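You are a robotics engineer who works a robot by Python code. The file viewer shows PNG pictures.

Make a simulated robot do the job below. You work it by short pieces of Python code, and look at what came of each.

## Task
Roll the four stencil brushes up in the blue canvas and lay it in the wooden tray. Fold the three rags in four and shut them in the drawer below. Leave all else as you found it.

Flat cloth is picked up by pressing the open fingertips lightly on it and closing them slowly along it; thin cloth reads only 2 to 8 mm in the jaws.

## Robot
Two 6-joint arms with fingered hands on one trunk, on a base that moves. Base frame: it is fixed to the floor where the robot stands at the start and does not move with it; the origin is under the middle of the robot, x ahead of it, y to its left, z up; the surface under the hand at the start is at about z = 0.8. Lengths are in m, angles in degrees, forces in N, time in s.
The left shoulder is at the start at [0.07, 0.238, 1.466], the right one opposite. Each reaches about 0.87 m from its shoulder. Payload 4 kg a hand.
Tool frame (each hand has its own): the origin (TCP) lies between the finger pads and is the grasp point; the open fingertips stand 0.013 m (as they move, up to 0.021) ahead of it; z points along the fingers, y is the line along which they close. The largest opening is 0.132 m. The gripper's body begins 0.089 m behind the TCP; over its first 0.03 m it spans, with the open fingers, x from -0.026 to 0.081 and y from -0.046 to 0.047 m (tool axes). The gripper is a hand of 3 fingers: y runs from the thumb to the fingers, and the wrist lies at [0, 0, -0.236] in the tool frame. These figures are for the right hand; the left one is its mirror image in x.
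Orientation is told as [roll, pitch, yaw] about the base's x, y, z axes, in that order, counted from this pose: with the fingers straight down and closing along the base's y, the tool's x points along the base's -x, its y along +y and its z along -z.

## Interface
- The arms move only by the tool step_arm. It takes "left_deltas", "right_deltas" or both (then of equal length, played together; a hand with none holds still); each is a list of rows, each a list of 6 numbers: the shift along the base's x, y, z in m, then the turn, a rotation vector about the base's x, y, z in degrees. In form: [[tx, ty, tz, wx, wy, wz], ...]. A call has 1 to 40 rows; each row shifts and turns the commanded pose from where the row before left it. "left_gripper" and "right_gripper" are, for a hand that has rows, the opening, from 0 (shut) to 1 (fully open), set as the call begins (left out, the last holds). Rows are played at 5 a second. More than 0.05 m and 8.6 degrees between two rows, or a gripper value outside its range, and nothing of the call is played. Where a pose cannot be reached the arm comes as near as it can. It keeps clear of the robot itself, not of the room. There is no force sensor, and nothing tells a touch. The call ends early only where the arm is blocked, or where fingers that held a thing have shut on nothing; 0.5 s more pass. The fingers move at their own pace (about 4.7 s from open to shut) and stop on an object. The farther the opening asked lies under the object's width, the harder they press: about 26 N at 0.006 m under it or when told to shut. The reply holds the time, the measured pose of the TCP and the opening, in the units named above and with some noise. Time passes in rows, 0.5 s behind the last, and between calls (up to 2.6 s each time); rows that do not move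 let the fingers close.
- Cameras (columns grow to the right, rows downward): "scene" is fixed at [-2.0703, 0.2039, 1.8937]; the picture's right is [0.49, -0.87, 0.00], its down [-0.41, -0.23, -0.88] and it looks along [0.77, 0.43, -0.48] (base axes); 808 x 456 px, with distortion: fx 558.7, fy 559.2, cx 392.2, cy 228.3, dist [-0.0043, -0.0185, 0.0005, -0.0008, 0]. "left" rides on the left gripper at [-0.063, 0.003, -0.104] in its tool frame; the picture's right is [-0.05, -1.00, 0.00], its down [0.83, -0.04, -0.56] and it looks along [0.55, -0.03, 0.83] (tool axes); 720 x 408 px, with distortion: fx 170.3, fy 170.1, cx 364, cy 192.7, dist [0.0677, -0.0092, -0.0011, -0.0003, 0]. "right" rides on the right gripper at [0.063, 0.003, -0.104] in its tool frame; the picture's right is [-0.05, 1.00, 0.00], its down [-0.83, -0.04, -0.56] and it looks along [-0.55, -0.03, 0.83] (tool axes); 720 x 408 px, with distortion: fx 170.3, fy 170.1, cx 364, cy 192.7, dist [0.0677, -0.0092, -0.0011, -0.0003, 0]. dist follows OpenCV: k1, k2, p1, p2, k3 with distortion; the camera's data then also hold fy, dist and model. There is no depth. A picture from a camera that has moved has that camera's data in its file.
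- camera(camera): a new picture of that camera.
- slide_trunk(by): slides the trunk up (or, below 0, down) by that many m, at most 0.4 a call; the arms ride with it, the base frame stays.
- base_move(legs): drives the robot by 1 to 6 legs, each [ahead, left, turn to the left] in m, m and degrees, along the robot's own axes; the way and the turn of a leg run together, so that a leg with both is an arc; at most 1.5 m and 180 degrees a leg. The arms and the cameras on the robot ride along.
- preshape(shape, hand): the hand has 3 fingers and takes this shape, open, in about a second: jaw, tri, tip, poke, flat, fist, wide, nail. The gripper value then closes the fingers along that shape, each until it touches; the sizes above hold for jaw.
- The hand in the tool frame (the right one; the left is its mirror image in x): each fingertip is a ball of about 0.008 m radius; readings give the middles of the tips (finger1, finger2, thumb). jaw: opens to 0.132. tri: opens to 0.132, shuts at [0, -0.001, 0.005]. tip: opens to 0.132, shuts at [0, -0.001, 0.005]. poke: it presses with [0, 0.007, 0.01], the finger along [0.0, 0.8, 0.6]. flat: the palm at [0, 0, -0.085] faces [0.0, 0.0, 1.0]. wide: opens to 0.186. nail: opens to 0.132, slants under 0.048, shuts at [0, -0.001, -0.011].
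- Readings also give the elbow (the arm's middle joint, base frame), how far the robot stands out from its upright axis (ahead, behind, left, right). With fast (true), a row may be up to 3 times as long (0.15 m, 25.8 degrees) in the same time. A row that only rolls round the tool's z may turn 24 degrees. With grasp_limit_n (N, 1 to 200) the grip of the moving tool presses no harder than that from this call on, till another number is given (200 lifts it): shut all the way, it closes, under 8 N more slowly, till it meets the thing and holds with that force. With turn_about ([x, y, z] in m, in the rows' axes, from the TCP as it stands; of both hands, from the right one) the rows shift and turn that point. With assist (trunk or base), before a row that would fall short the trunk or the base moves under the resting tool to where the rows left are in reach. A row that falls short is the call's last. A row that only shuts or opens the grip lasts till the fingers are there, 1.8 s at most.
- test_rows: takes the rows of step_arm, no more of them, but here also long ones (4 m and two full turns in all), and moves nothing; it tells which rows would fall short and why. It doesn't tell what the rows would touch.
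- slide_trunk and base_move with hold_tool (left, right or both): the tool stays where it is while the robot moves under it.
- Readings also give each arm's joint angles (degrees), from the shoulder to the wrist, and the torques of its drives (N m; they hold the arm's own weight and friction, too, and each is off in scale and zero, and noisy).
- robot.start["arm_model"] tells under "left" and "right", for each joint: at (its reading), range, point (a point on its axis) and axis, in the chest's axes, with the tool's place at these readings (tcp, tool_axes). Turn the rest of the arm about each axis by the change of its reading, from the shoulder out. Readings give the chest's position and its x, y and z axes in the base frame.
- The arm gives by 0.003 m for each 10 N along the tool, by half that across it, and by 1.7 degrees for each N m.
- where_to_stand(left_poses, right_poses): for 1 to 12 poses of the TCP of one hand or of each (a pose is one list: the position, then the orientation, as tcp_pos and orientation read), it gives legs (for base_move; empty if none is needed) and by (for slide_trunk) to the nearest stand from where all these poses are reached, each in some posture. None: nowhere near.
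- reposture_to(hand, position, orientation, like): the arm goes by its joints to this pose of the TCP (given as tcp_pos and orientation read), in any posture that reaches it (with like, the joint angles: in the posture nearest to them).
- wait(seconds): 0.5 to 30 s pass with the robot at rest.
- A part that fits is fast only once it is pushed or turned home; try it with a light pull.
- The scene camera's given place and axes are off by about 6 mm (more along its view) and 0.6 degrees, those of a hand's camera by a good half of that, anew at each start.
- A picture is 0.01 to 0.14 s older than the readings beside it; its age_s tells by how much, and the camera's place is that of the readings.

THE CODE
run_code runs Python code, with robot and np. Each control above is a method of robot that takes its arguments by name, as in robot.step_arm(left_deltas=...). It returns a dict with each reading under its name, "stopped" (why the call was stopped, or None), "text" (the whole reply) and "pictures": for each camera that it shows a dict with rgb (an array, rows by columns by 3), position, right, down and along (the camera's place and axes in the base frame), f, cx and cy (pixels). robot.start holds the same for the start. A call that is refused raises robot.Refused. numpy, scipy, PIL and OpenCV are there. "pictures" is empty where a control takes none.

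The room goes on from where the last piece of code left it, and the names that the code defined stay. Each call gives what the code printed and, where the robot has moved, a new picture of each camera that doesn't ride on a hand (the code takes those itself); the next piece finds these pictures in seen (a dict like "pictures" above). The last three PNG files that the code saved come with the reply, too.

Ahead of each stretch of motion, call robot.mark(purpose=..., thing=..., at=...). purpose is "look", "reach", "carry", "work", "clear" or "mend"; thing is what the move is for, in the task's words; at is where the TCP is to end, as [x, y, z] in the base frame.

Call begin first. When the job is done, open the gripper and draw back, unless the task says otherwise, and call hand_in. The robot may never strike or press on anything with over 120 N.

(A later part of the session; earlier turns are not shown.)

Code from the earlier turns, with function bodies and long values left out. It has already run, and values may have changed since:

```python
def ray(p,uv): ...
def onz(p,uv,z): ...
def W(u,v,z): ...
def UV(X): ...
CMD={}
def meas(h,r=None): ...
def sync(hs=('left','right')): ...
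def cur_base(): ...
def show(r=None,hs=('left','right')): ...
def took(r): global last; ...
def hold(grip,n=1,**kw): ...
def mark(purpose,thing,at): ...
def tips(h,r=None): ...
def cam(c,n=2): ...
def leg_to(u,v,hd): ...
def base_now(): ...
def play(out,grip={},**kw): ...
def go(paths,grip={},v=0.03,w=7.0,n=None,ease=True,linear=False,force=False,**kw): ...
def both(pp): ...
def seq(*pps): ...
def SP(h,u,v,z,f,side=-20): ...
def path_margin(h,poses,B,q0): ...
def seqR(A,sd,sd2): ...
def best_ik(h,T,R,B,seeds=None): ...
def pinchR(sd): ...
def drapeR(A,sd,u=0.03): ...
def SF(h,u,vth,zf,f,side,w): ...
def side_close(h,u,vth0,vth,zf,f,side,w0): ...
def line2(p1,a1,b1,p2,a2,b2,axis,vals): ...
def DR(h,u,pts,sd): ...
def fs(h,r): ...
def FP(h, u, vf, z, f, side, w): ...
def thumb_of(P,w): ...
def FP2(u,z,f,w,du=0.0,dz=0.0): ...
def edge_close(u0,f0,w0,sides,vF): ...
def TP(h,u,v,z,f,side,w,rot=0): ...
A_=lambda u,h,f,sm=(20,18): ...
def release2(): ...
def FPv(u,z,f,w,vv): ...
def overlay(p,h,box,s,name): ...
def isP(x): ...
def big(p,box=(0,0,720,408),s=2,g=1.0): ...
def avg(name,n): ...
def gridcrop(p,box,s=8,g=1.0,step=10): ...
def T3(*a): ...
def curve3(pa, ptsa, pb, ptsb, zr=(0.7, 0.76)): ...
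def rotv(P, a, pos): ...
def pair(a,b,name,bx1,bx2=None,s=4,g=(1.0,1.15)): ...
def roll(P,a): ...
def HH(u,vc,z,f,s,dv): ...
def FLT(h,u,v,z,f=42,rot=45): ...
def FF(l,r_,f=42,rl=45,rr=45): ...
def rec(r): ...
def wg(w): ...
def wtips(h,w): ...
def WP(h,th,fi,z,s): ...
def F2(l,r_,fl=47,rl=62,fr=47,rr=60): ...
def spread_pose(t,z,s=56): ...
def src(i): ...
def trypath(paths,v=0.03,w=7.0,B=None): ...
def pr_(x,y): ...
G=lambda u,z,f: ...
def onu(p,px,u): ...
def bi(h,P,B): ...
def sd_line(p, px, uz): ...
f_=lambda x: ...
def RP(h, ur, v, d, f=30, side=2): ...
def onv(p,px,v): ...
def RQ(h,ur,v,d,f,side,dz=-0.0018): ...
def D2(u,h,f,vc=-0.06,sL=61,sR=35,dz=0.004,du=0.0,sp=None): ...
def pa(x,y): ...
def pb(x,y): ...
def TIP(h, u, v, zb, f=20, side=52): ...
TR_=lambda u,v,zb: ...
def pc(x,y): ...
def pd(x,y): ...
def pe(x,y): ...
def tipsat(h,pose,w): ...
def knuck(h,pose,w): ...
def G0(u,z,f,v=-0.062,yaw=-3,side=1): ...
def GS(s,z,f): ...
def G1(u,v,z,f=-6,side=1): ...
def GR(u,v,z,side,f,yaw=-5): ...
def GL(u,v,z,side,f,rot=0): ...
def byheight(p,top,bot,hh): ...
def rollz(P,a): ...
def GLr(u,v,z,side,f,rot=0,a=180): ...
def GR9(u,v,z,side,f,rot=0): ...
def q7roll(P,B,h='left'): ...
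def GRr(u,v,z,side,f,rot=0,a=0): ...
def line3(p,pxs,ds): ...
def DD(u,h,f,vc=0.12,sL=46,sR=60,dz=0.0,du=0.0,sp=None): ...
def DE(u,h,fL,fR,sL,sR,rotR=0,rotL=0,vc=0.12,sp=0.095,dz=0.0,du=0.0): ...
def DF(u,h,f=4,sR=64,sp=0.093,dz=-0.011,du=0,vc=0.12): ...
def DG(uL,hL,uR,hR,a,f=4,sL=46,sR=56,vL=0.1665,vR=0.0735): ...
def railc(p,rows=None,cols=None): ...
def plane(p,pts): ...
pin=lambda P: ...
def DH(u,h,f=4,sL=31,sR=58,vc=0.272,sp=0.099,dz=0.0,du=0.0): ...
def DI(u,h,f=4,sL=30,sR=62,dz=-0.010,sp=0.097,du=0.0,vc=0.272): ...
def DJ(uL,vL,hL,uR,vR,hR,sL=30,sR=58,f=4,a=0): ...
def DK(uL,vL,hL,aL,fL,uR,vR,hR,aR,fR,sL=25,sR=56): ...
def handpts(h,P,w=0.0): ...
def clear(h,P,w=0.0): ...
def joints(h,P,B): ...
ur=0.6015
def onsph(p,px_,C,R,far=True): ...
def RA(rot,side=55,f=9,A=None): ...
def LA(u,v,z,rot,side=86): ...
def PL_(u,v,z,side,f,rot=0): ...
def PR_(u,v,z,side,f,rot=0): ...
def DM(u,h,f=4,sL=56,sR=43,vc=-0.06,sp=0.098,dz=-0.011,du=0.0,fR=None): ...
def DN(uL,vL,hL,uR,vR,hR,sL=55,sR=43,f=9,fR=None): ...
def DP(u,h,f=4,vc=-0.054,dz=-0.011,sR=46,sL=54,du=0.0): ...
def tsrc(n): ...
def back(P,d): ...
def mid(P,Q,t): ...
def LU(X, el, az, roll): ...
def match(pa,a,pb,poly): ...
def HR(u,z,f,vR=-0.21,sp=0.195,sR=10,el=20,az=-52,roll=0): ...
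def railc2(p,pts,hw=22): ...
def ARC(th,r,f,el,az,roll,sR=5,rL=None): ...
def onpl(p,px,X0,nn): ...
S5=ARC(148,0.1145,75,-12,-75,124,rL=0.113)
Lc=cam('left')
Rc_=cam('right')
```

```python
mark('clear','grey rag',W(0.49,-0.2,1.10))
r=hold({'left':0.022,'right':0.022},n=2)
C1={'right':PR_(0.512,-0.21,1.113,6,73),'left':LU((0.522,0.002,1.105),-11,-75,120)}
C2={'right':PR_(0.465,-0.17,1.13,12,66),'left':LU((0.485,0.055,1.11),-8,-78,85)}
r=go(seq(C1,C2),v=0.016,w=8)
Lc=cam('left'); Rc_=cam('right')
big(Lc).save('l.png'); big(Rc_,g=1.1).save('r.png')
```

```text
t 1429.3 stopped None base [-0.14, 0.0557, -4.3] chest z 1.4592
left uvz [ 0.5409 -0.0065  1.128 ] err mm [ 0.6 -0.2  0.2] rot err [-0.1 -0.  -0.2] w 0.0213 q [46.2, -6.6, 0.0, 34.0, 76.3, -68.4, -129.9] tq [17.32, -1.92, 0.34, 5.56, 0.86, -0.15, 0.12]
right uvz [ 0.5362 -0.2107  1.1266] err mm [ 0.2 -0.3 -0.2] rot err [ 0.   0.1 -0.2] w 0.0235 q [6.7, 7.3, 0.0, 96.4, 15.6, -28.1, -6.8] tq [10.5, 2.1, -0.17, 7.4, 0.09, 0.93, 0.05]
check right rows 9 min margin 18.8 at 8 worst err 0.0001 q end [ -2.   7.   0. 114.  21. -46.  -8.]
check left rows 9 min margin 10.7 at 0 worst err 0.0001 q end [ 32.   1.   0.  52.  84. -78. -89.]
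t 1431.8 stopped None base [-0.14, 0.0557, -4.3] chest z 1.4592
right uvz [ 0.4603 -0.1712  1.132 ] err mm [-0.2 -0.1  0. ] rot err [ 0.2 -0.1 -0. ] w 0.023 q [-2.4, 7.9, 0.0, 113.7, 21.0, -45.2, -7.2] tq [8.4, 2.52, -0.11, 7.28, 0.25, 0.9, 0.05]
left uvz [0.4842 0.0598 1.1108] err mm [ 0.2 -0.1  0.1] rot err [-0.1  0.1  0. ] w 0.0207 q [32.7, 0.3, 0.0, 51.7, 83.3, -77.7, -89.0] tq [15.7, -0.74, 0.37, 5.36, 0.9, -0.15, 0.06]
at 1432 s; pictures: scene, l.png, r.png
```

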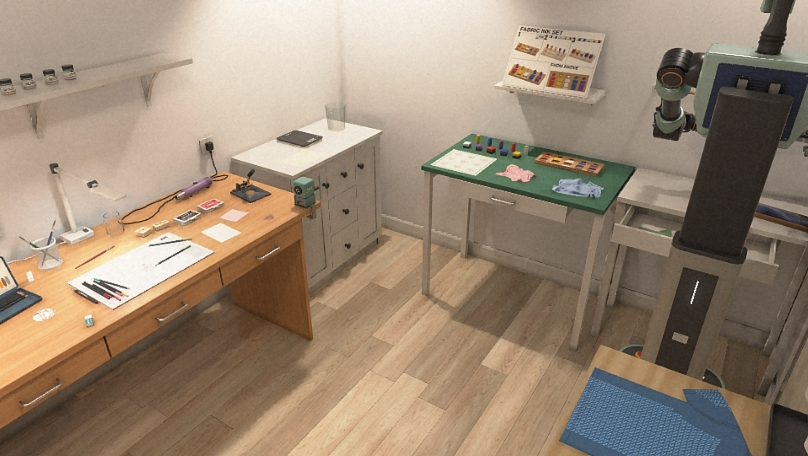

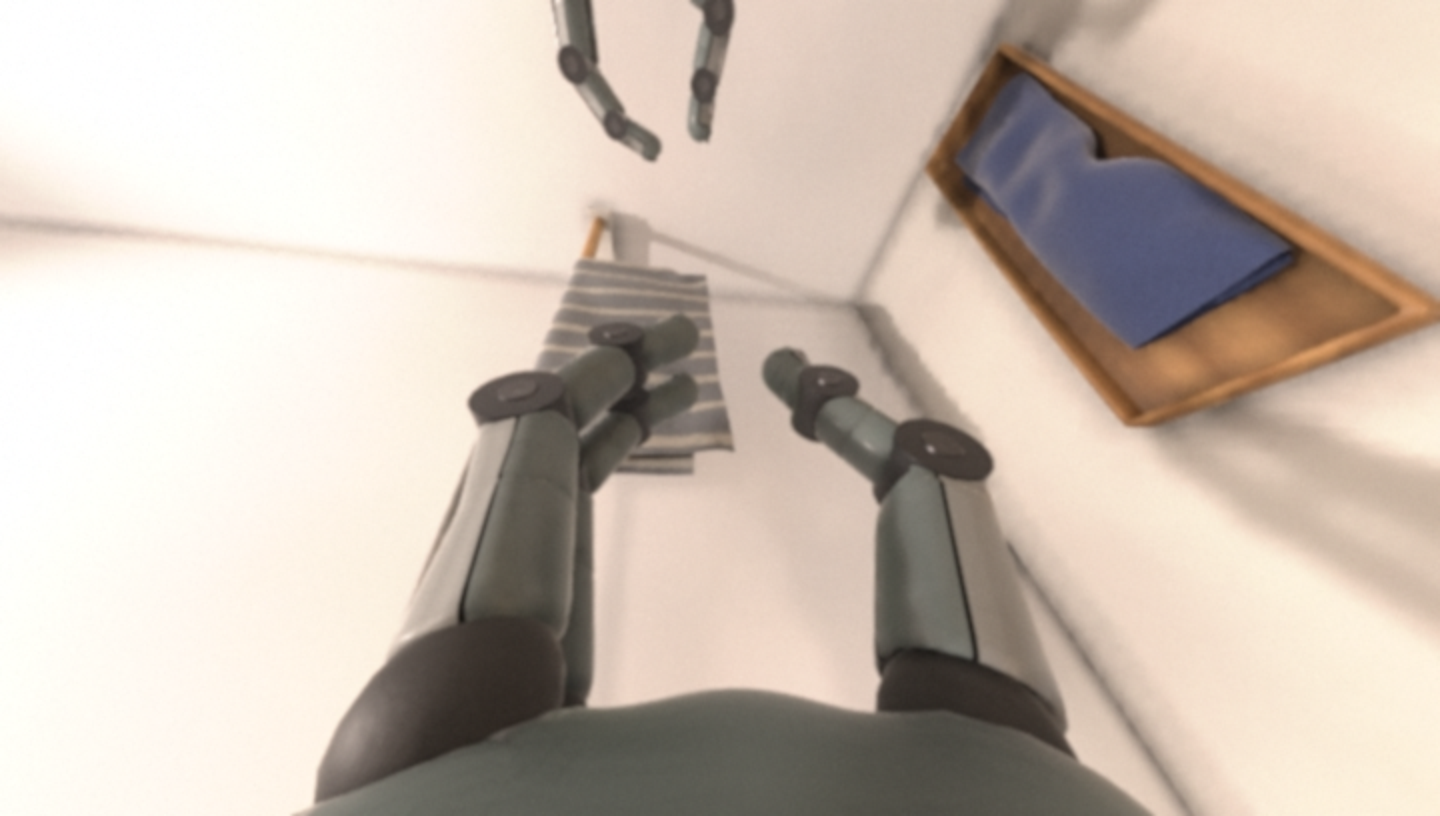

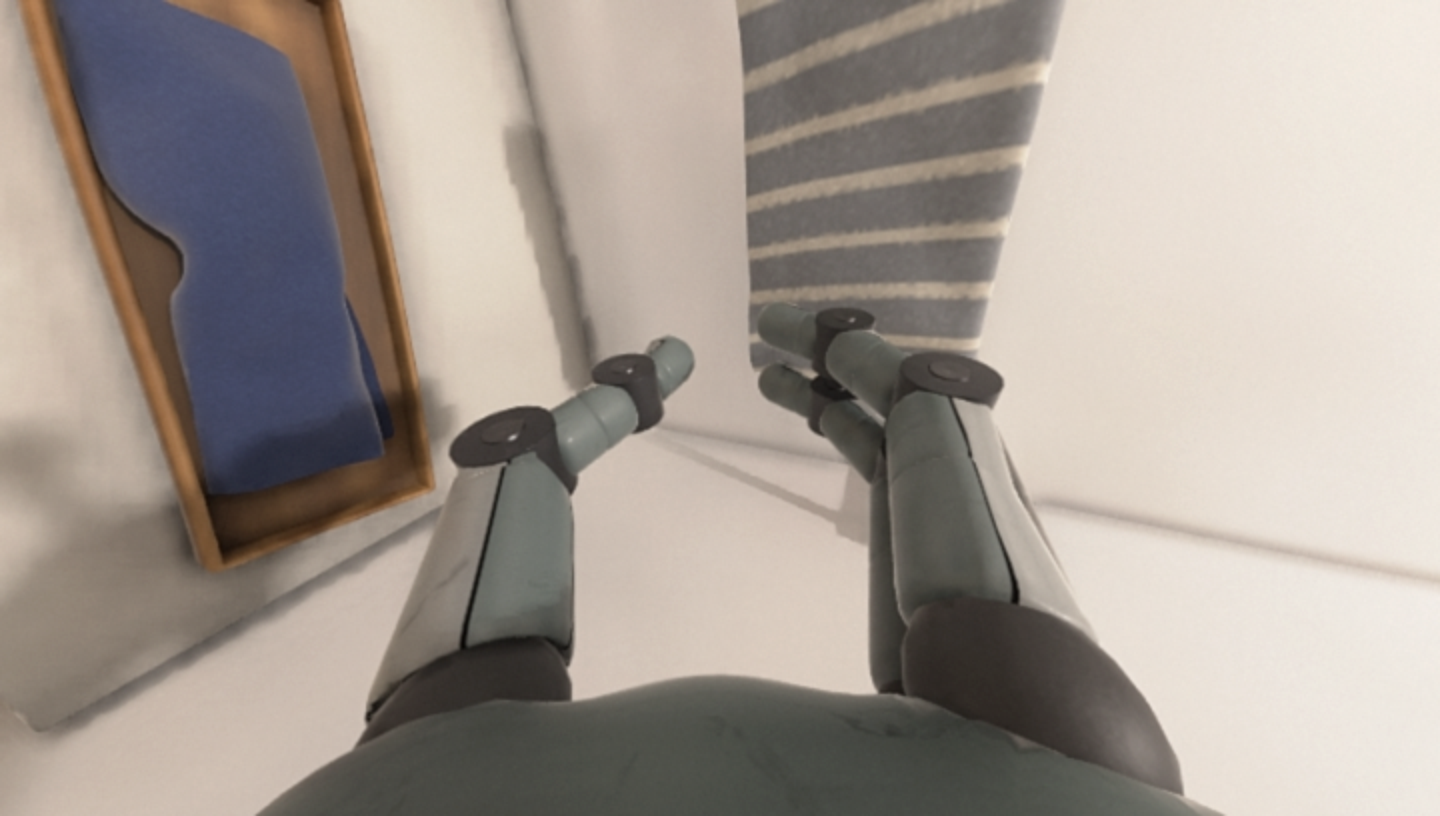

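```python
print('FL',onu(Lc,(366.5,224.5),0.592).round(4),'BL',onu(Lc,(346.5,236),0.608).round(4),'FR',onu(Lc,(352,140),0.592).round(4),onu(Rc_,(376,182),0.592).round(4))
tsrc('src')
import re
hits=[]
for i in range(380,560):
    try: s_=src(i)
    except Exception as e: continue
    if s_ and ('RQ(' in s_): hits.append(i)
print(hits)
```

```text
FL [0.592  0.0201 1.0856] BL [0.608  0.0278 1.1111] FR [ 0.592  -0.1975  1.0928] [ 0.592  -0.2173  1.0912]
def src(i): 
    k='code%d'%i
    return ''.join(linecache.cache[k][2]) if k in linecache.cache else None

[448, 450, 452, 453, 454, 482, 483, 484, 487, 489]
at 1432 s; pictures: none, as the robot has not moved
```

```python
fP,sP,vq=52,20,0.004
B=cur_base()
pr=[GR9(0.590,vq-0.005,1.265,22,45),GR9(0.598,vq-0.021,1.32,27,36),GR9(0.596,vq-0.046,1.385,32,28),GR9(0.555,vq-0.053,1.38,37,31,10),GR9(0.512,vq-0.058,1.35,42,32,20)]
for P in [RQ('right',ur,vq,d,fP,sP) for d in (-0.06,-0.03,0.006)]+pr: print(joints('right',P,B))
for P in [GL(0.51,vq+0.146,1.21,75,8,8),GL(0.49,vq+0.06,1.262,84,0),GL(0.4995,vq,1.259,88,0)]: print(joints('left',P,B))
paths={'right':[GR9(0.485,-0.075,1.21,18,58),RQ('right',ur,vq-0.004,-0.06,fP,22),RQ('right',ur,vq,-0.03,fP,sP)],'left':[rollz(GL(0.485,0.115,1.16,79,4,10),42),GL(0.498,vq+0.15,1.205,75,8,8),GL(0.51,vq+0.146,1.21,75,8,8)]}
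print(trypath(paths,0.022,7))
```

```text
(np.float64(-5.1), [32, -21, 0, 97, 0, -78, -7], np.float64(-0.193), np.float64(-0.06))
(np.float64(-2.1), [34, -19, 0, 90, 2, -73, -6], np.float64(-0.193), np.float64(-0.06))
(np.float64(1.3), [37, -17, 0, 81, 4, -67, -6], np.float64(-0.193), np.float64(-0.06))
(np.float64(4.4), [44, -15, 0, 82, 7, -81, -1], np.float64(-0.193), np.float64(-0.069))
(np.float64(12.2), [57, -9, 0, 71, 19, -91, 4], np.float64(-0.193), np.float64(-0.099))
(np.float64(16.0), [71, -3, 0, 59, 30, -99, 7], np.float64(-0.193), np.float64(-0.123))
(np.float64(10.8), [65, 2, 0, 67, 44, -104, 1], np.float64(-0.206), np.float64(-0.123))
(np.float64(6.6), [59, 5, 0, 70, 58, -108, -7], np.float64(-0.234), np.float64(-0.123))
(np.float64(26.5), [41, 11, 0, 59, 83, -88, 3], np.float64(0.213), np.float64(0.375))
(np.float64(18.7), [45, 2, 0, 56, 86, -92, 11], np.float64(0.213), np.float64(0.299))
(np.float64(13.0), [47, -4, 0, 48, 85, -87, 6], np.float64(0.185), np.float64(0.282))
check right rows 15 min margin -6.3 at 9 worst err 0.0000 q end [ 34. -19.   0.  90.   2. -73.  -6.]
check left rows 15 min margin 14.6 at 0 worst err 0.0001 q end [ 41.  11.   0.  59.  83. -88.   3.]
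False
at 1432 s; pictures: none, as the robot has not moved
```

```python
mark('reach','grey rag',RQ('right',ur,vq,0.006,fP,sP)[0])
print(leg_to(-0.147,0.09,0))
r=took(robot.base_move(legs=[leg_to(-0.147,0.09,0)])); sync(); show(); print(base_now())
B=cur_base()
paths={'right':[GR9(0.485,-0.06,1.205,19,58),RQ('right',ur,vq-0.004,-0.06,fP,22)],'left':[rollz(GL(0.488,0.135,1.16,79,4,10),42),GL(0.498,vq+0.15,1.205,75,8,8)]}
print(trypath(paths,0.022,7))
r=go(paths,{'right':0.034,'left':0.04},v=0.022,w=7.5)
Lc=cam('left',4); Rc_=cam('right',4)
big(Lc).save('l.png'); big(Rc_,g=1.1).save('r.png')
```

```text
[-0.003217766222257327, 0.04495380981833694, 0.0]
t 1433.4 stopped None base [-0.1431, 0.1029, -3.9] chest z 1.4592
left uvz [0.481  0.1091 1.1108] err mm [0. 0. 0.] rot err [0. 0. 0.] w 0.0207 q [32.7, 0.3, 0.0, 51.7, 83.3, -77.7, -89.1] tq [15.89, -1.28, 0.35, 5.39, 0.92, -0.1, 0.06]
right uvz [ 0.4573 -0.1213  1.133 ] err mm [0. 0. 0.] rot err [0. 0. 0.] w 0.023 q [-2.3, 7.7, 0.0, 113.8, 20.8, -45.5, -7.2] tq [8.03, 2.85, -0.21, 6.85, 0.06, 0.86, 0.06]
[-0.1504  0.0919  0.4   ]
check right rows 13 min margin 6.1 at 8 worst err 0.0001 q end [ 33. -10.   0.  98.  13. -80.  -5.]
check left rows 13 min margin 14.7 at 0 worst err 0.0001 q end [ 39.   5.   0.  62.  78. -86.   5.]
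True
check right rows 13 min margin 6.1 at 8 worst err 0.0001 q end [ 33. -10.   0.  98.  13. -80.  -5.]
check left rows 13 min margin 14.7 at 0 worst err 0.0001 q end [ 39.   5.   0.  62.  78. -86.   5.]
t 1437.2 stopped None base [-0.1431, 0.1026, -3.9] chest z 1.4592
right uvz [ 0.5501 -0.0052  1.2602] err mm [-0.4 -3.3 -0.4] rot err [ 0.1 -0.1 -0.3] w 0.0347 q [32.5, -9.7, 0.0, 99.2, 12.8, -80.5, -5.1] tq [14.92, -2.41, -0.15, 6.32, 0.22, 0.7, 0.02]
left uvz [0.4976 0.1498 1.2046] err mm [-0.4 -4.2 -0.4] rot err [ 0.2 -0.1 -0.3] w 0.0384 q [38.0, 5.1, 0.0, 65.0, 77.7, -86.2, 6.0] tq [16.02, 0.72, 0.36, 5.9, 0.82, 0.23, 0.13]
at 1437 s; pictures: scene, l.png, r.png
```

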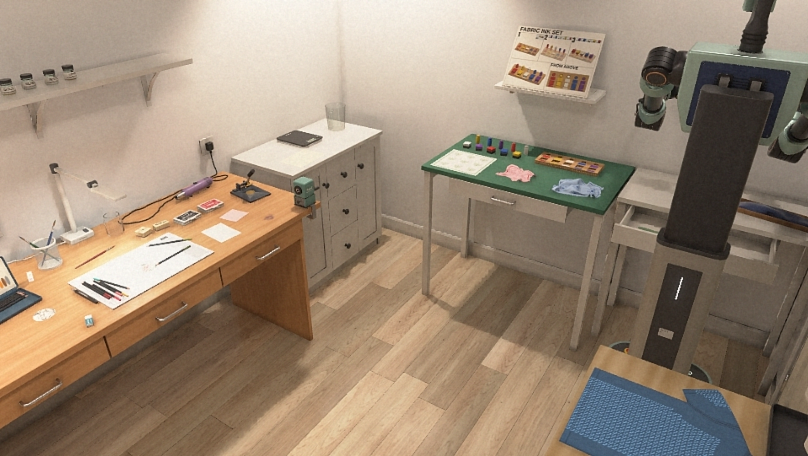

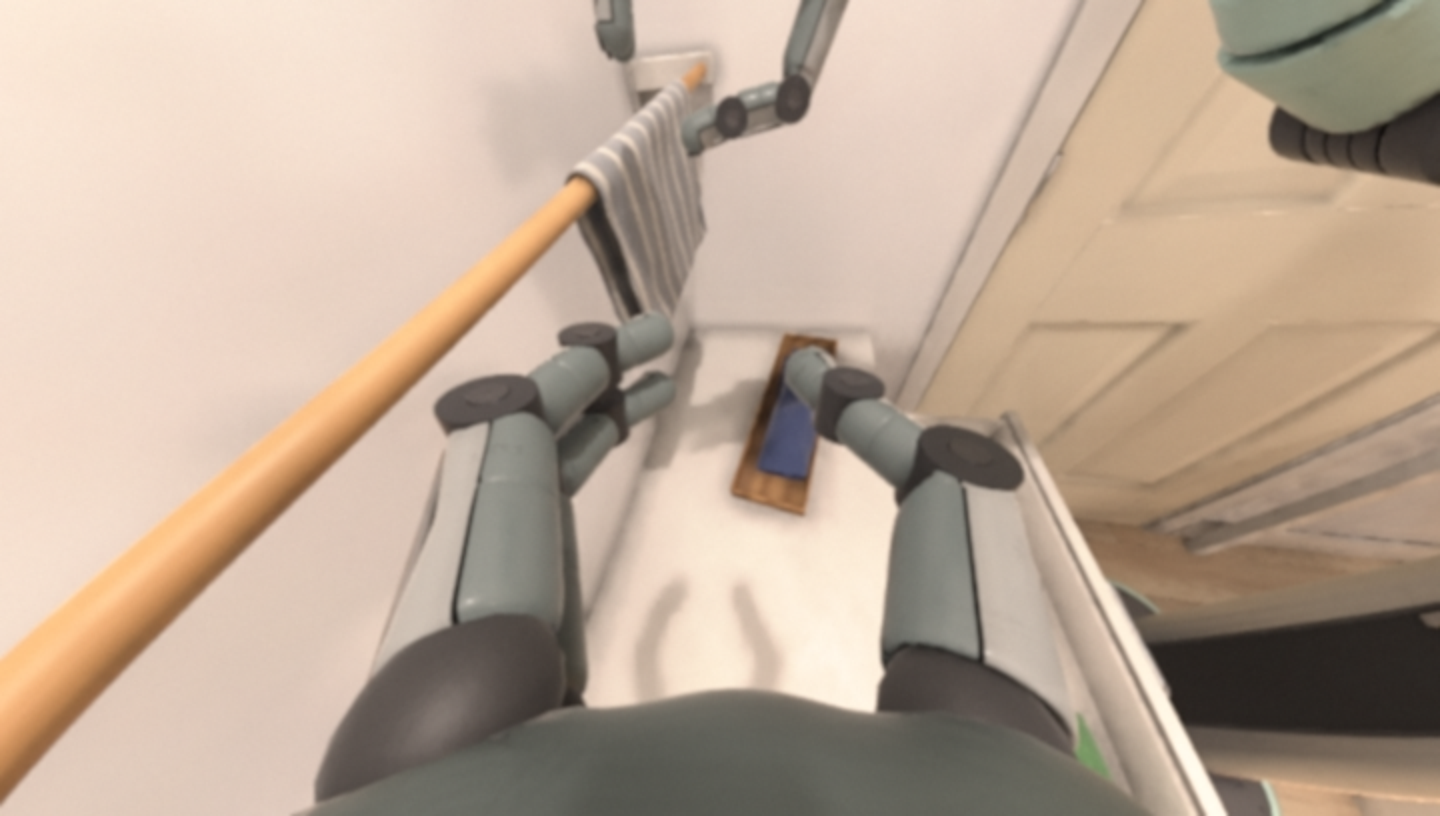

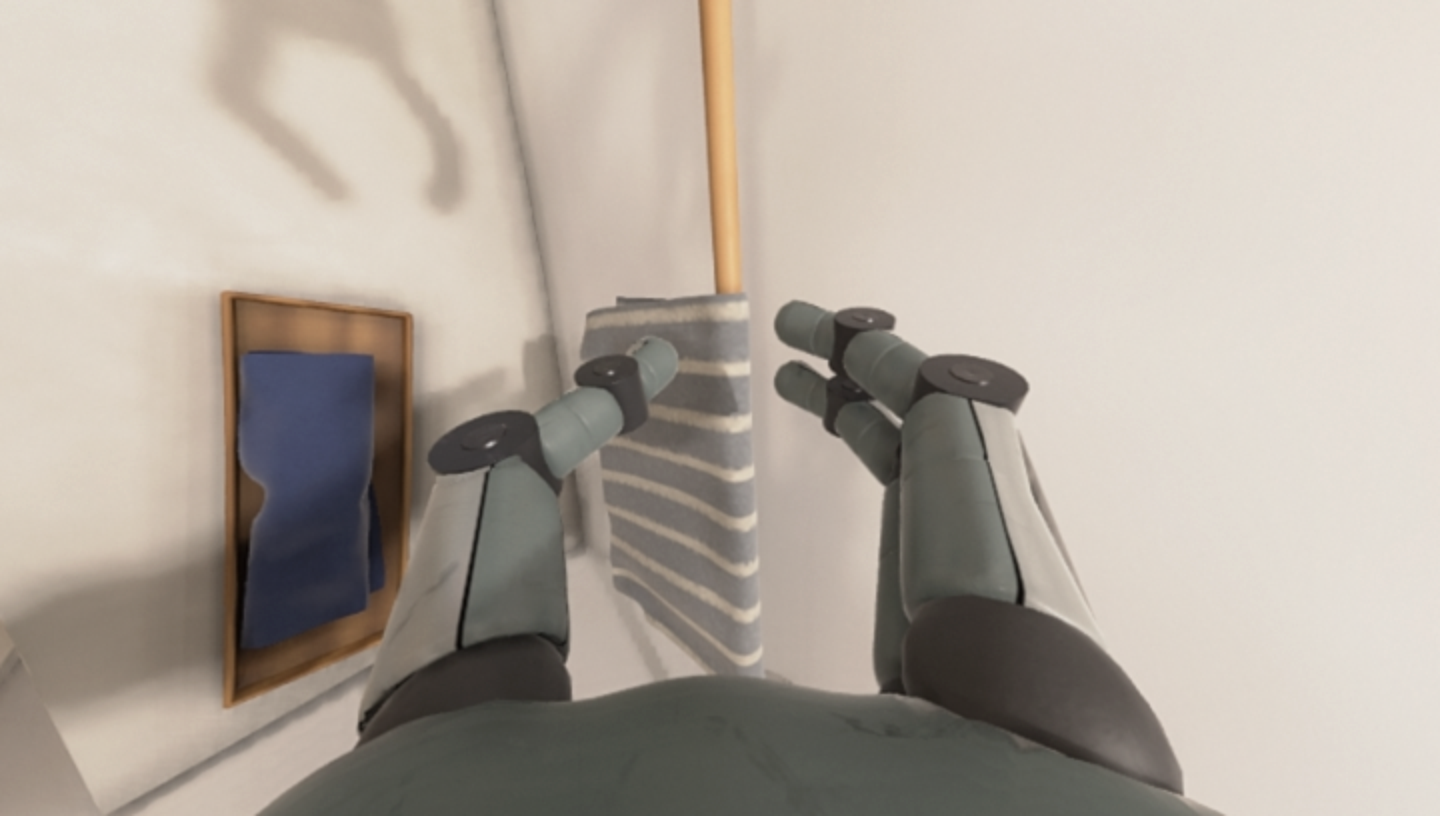

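```python
plR=plane(Rc_,railc2(Rc_,[(10,358),(50,360),(90,362),(130,364)],14))
plL=plane(Lc,railc2(Lc,[(115,267),(140,238),(170,204),(200,169),(240,124)],30))
A=np.array([[n[0],n[2]] for c,n in (plR,plL)])
for v0 in (0.02,0.1,0.2):
    b=np.array([n@c-n[1]*v0 for c,n in (plR,plL)]); print(v0,np.linalg.solve(A,b).round(4))
print('edge top',T3((Lc,(292,86.5)),(Rc_,(364,146.5))))
print('edge on rail',UV(onz(Rc_,(366,146.5),1.231)).round(4))
print('FL',onu(Rc_,(293,156),0.592).round(4),'BL',onu(Rc_,(308.5,148.5),0.609).round(4))
print(UV(meas('right')[0]).round(4),UV(CMD['right'][0]).round(4))
gridcrop(Rc_,(280,120,420,220),s=8,g=1.1,step=10).save('r.png')
```

```text
10 350 364 | 50 352 366 | 90 355 368 | 130 357 369 | 
115 258 282 | 140 229 258 | 170 193 228 | 200 155 198 | 240 106 153 | 
0.02 [0.604 1.22 ]
0.1 [0.6023 1.221 ]
0.2 [0.6003 1.2223]
edge top (array([0.5976, 0.0217, 1.2274]), [[1.4, 1.2], [1.7, -0.3]])
edge on rail [0.5935 0.0211 1.231 ]
FL [0.592  0.0171 1.0978] BL [0.609  0.0268 1.1124]
[ 0.5501 -0.0052  1.2602] [ 0.5506 -0.0019  1.2606]
at 1437 s; pictures: r.png
```

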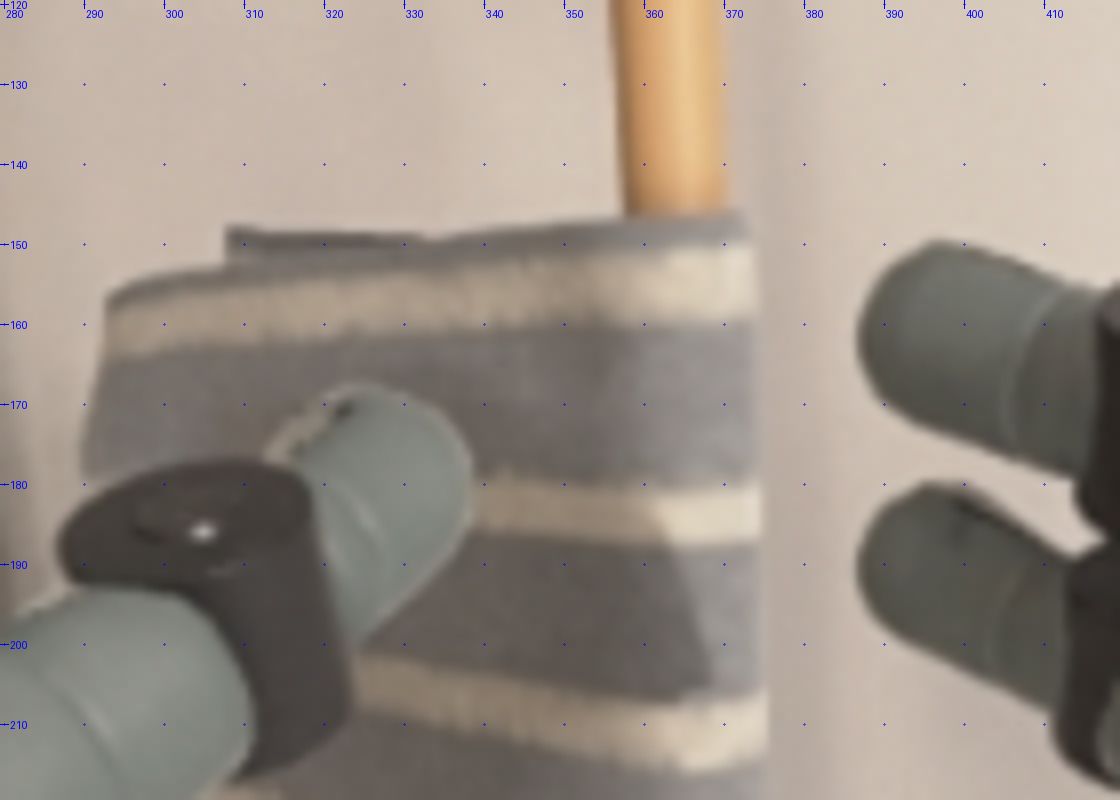

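```python
sync(); ur=0.603; fP,sP,vq=50,20,0.0035
mark('reach','grey rag',RQ('right',ur,vq,0.006,fP,sP)[0])
go({'right':[RQ('right',ur,vq,-0.03,fP,sP),RQ('right',ur,vq,0.006,fP,sP)]},v=0.012,w=5)
Lc=cam('left',2); Rc_=cam('right',2)
pair(Lc,Rc_,'a.png',(250,30,390,170),(290,100,430,240),s=5,g=(1.0,1.1)); print(tips('right'))
```

```text
check right rows 8 min margin 7.1 at 1 worst err 0.0000 q end [ 39.  -9.   0.  80.  12. -70.  -5.]
t 1439.2 stopped None base [-0.1431, 0.1026, -3.9] chest z 1.4592
right uvz [0.6041 0.0018 1.2197] err mm [ 0.1  0.  -0.3] rot err [ 0.1 -0.1  0.3] w 0.0347 q [38.6, -9.1, 0.0, 81.6, 12.0, -70.8, -5.9] tq [17.45, -2.31, -0.19, 6.56, 0.23, 0.76, 0.05]
[[ 0.6203  0.0146  1.238 ]
 [ 0.6275 -0.0075  1.2337]
 [ 0.59    0.0031  1.1977]]
at 1439 s; pictures: scene, a.png
```

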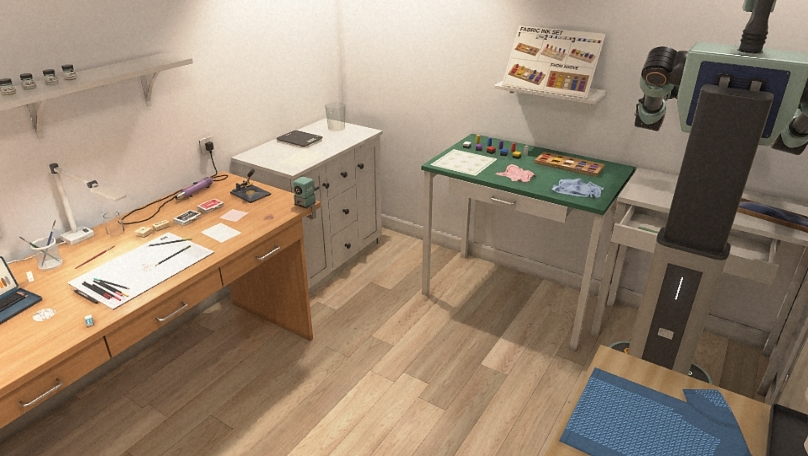

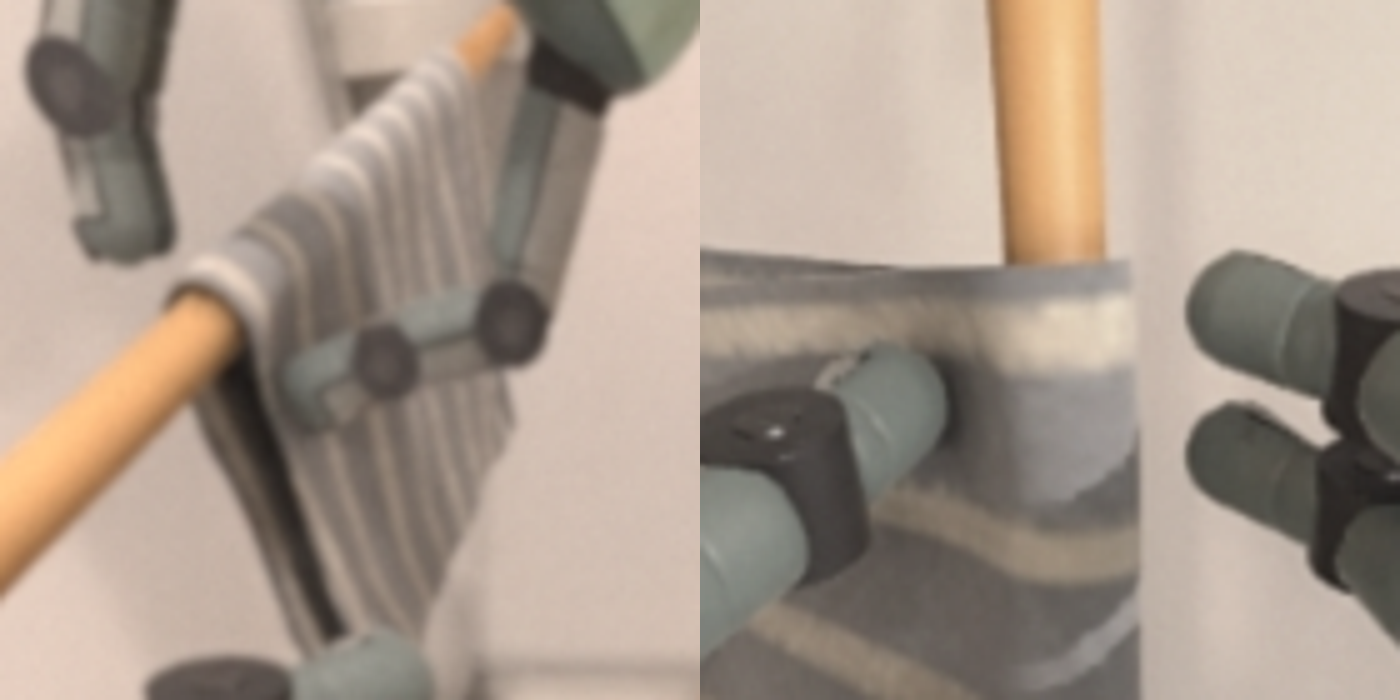

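```python
r=play({'right':[RQ('right',ur,vq,0.006,fP,sP)]*3},{'right':0.0},grasp_limit_n=8); show(r,['right']); print(tips('right'))
La1=cam('left',2); Ra1=cam('right',2)
mark('work','grey rag',W(0.512,vq-0.058,1.35))
r=play({'right':[RQ('right',ur,vq,d,fP,sP) for d in (0.003,0.0,-0.003,-0.006,-0.009,-0.012,-0.015)]}); show(r,['right']); print(tips('right'))
Lc=cam('left',2); Rc_=cam('right',2)
pair(La1,Lc,'a.png',(250,30,390,170),s=5,g=(1,1)); pair(Ra1,Rc_,'b.png',(300,110,430,250),s=5,g=(1.15,1.15))
```

```text
t 1441.7 stopped None base [-0.143, 0.1026, -3.9] chest z 1.4592
right uvz [0.604  0.0019 1.2197] err mm [-0.   0.1 -0.3] rot err [ 0.2 -0.2  0.4] w 0.0129 q [38.5, -9.0, 0.0, 81.6, 12.1, -70.7, -5.9] tq [15.46, -1.47, -0.19, 5.91, 0.0, 0.19, 0.02]
[[ 0.6147  0.0155  1.23  ]
 [ 0.6201 -0.0077  1.2237]
 [ 0.5957  0.0033  1.2042]]
t 1443.8 stopped None base [-0.1431, 0.1026, -3.9] chest z 1.4592
right uvz [0.5873 0.0019 1.2341] err mm [-0.6  0.2  0.6] rot err [ 0.2 -0.3  0.2] w 0.007 q [36.9, -9.9, 0.0, 87.2, 11.0, -74.5, -5.3] tq [14.53, -2.1, -0.25, 5.08, 0.19, 0.07, 0.09]
[[ 0.5925  0.0146  1.2392]
 [ 0.599  -0.007   1.2345]
 [ 0.5821  0.003   1.2256]]
at 1444 s; pictures: scene, a.png, b.png
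```

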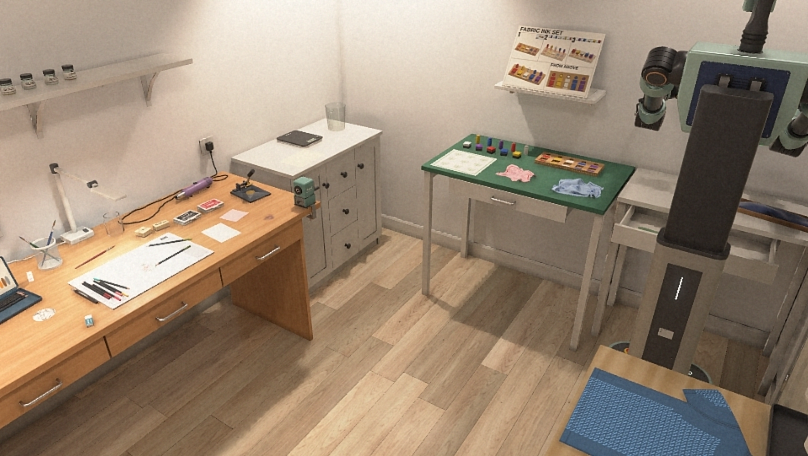

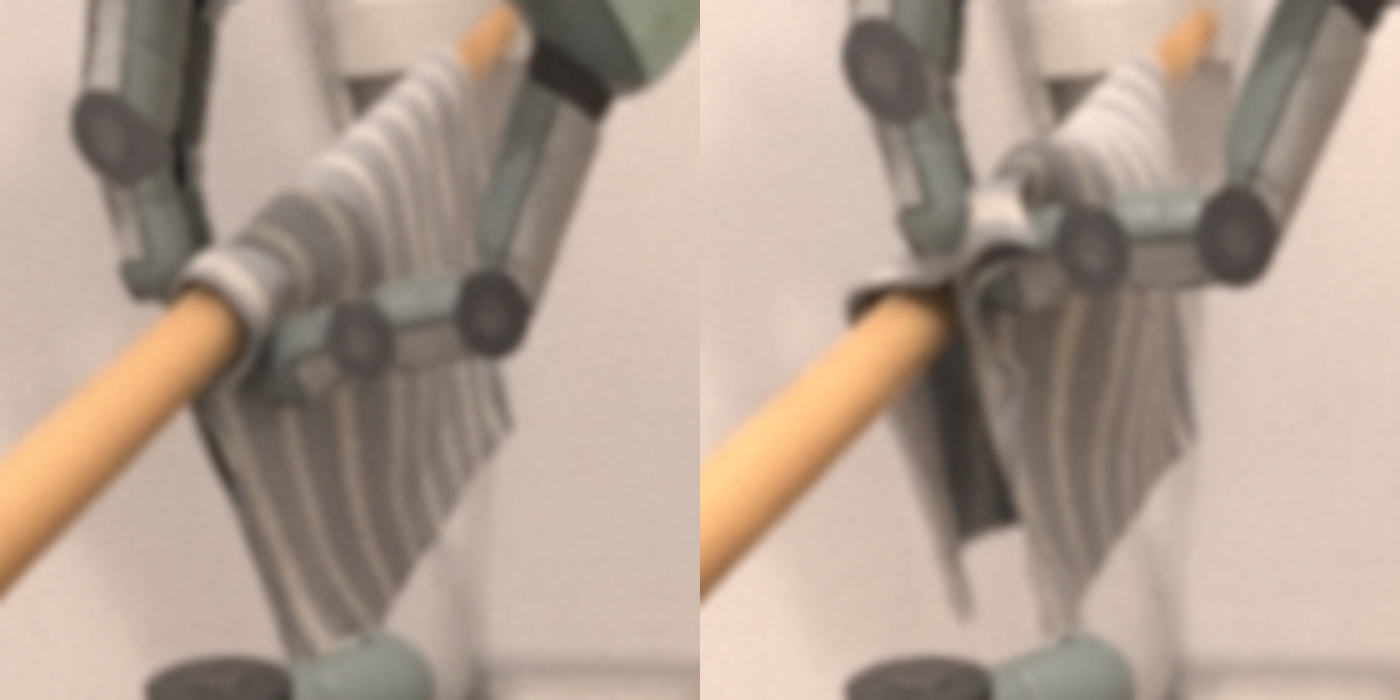

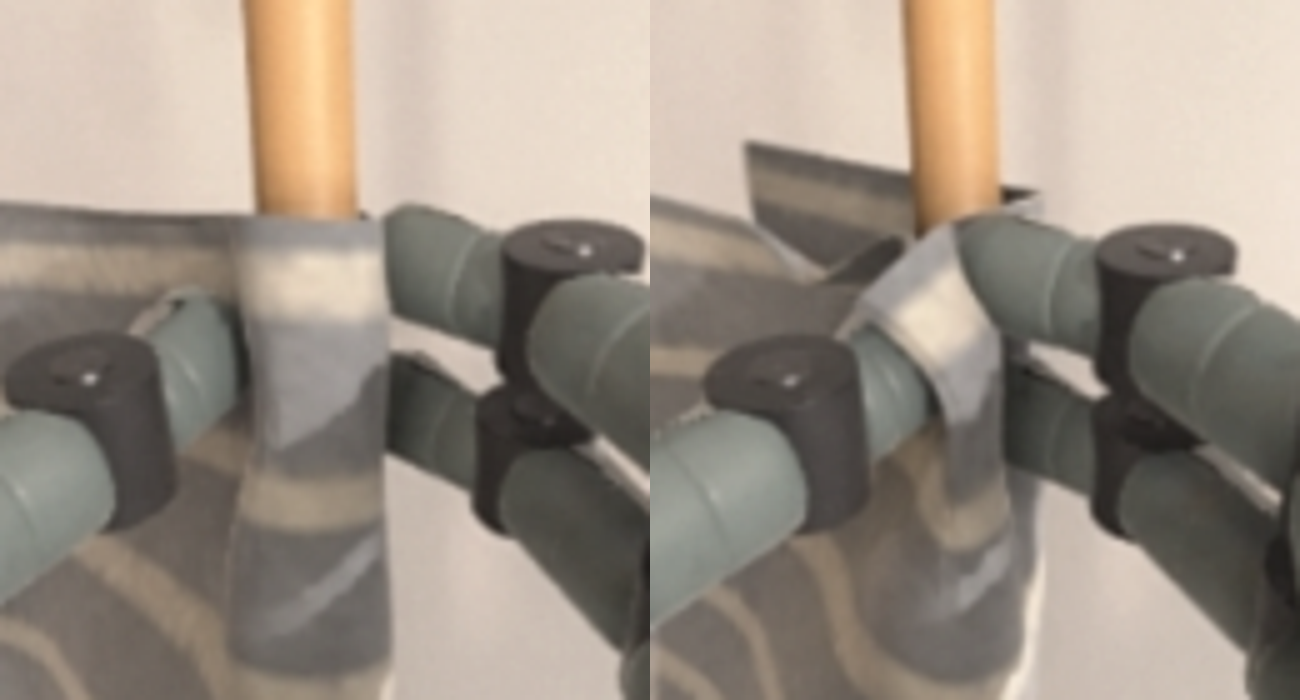

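```python
pr=[GR9(0.590,vq-0.005,1.265,22,45),GR9(0.598,vq-0.021,1.32,27,36),GR9(0.596,vq-0.046,1.385,32,28),GR9(0.555,vq-0.053,1.38,37,31,10),GR9(0.512,vq-0.058,1.35,42,32,20)]
pl=[GL(0.498,vq+0.136,1.212,76,7,7),GL(0.498,vq+0.118,1.228,78,5,6),GL(0.497,vq+0.096,1.243,80,3,4),GL(0.494,vq+0.076,1.254,82,1,2),GL(0.49,vq+0.061,1.262,84,0,0)]
go({'right':pr,'left':pl},{'right':0.0},v=0.014,w=5,grasp_limit_n=16)
took(robot.wait(seconds=1.0))
Lc=cam('left',4); Rc_=cam('right',4)
gridcrop(Lc,(280,0,460,220),5,1.1).save('a.png'); gridcrop(Rc_,(240,100,440,300),5,1.2).save('b.png')
```

```text
check right rows 21 min margin 6.0 at 20 worst err 0.0000 q end [  60.   11.    0.   67.   62. -109.  -10.]
check left rows 21 min margin 13.7 at 20 worst err 0.0001 q end [ 47.  -4.   0.  52.  81. -89.  10.]
t 1450.6 stopped None base [-0.1431, 0.1026, -3.9] chest z 1.4592
right uvz [ 0.5124 -0.0541  1.3502] err mm [0.4 0.4 0.2] rot err [0.3 0.  0.3] w 0.0034 q [60.2, 11.3, 0.0, 67.6, 62.6, -109.5, -9.4] tq [18.98, 1.36, -0.09, 5.94, 0.55, 0.36, 0.07]
left uvz [0.4904 0.0647 1.2621] err mm [0.4 0.2 0.1] rot err [-0.   0.3  0.2] w 0.0384 q [45.4, -3.5, 0.0, 55.9, 81.2, -89.1, 11.6] tq [17.06, -0.54, 0.4, 5.9, 0.98, 0.06, 0.09]
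at 1452 s; pictures: scene, a.png, b.png
```

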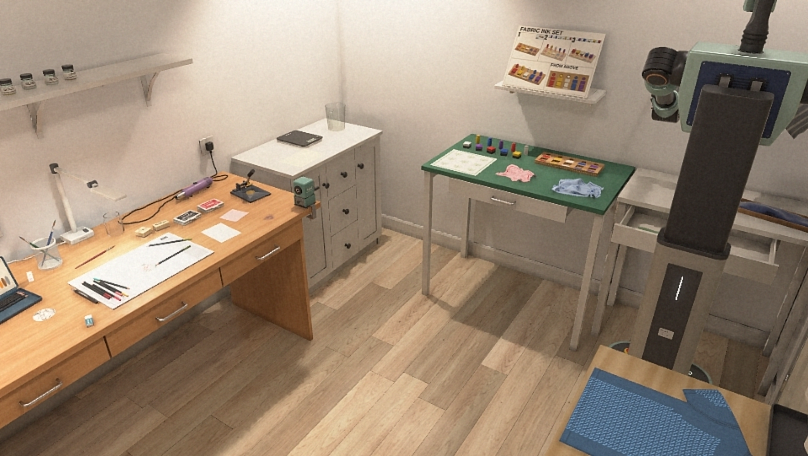

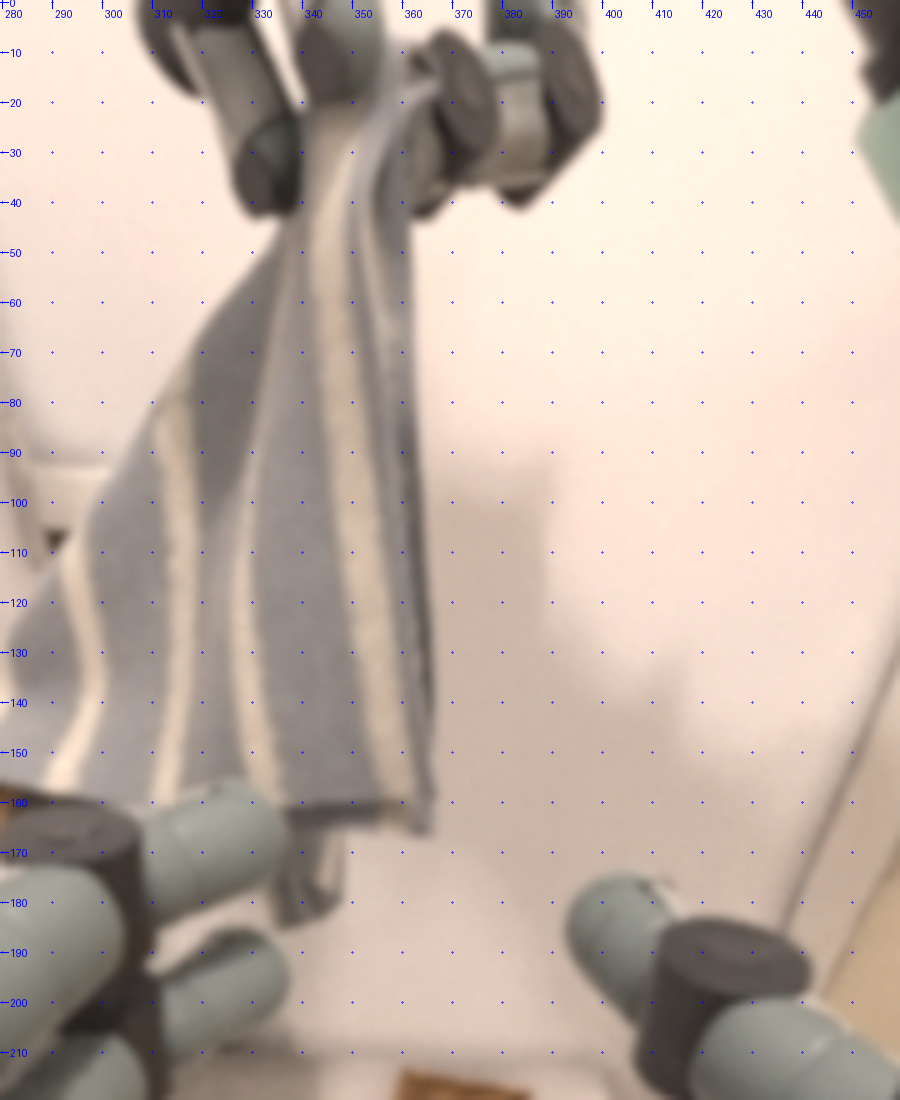

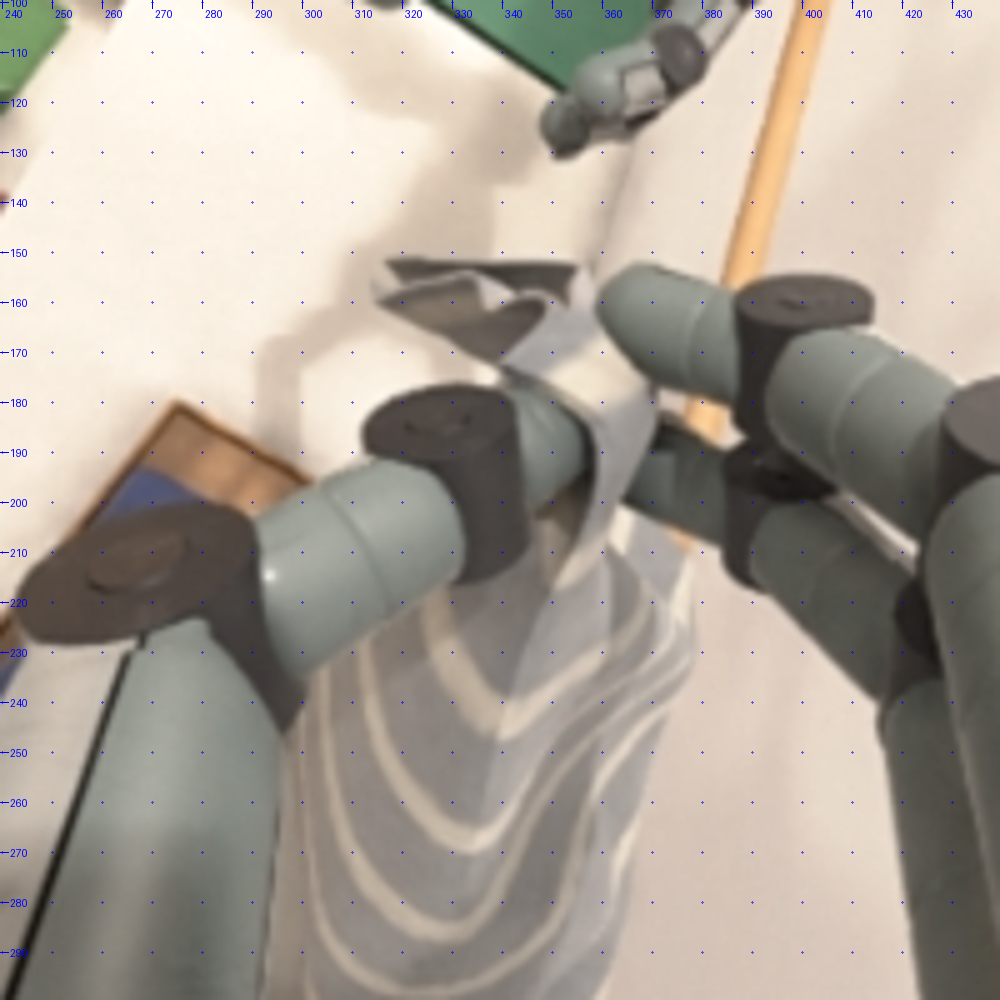

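```python
Lc=cam('left',6); Rc_=cam('right',6)
big(Lc,(160,0,480,300),4,1.1).save('a.png'); gridcrop(Rc_,(300,135,375,190),16,1.3,5).save('b.png'); gridcrop(Lc,(320,120,385,195),14,1.2,5).save('c.png')
```

```text
at 1455 s; pictures: a.png, b.png, c.png
```

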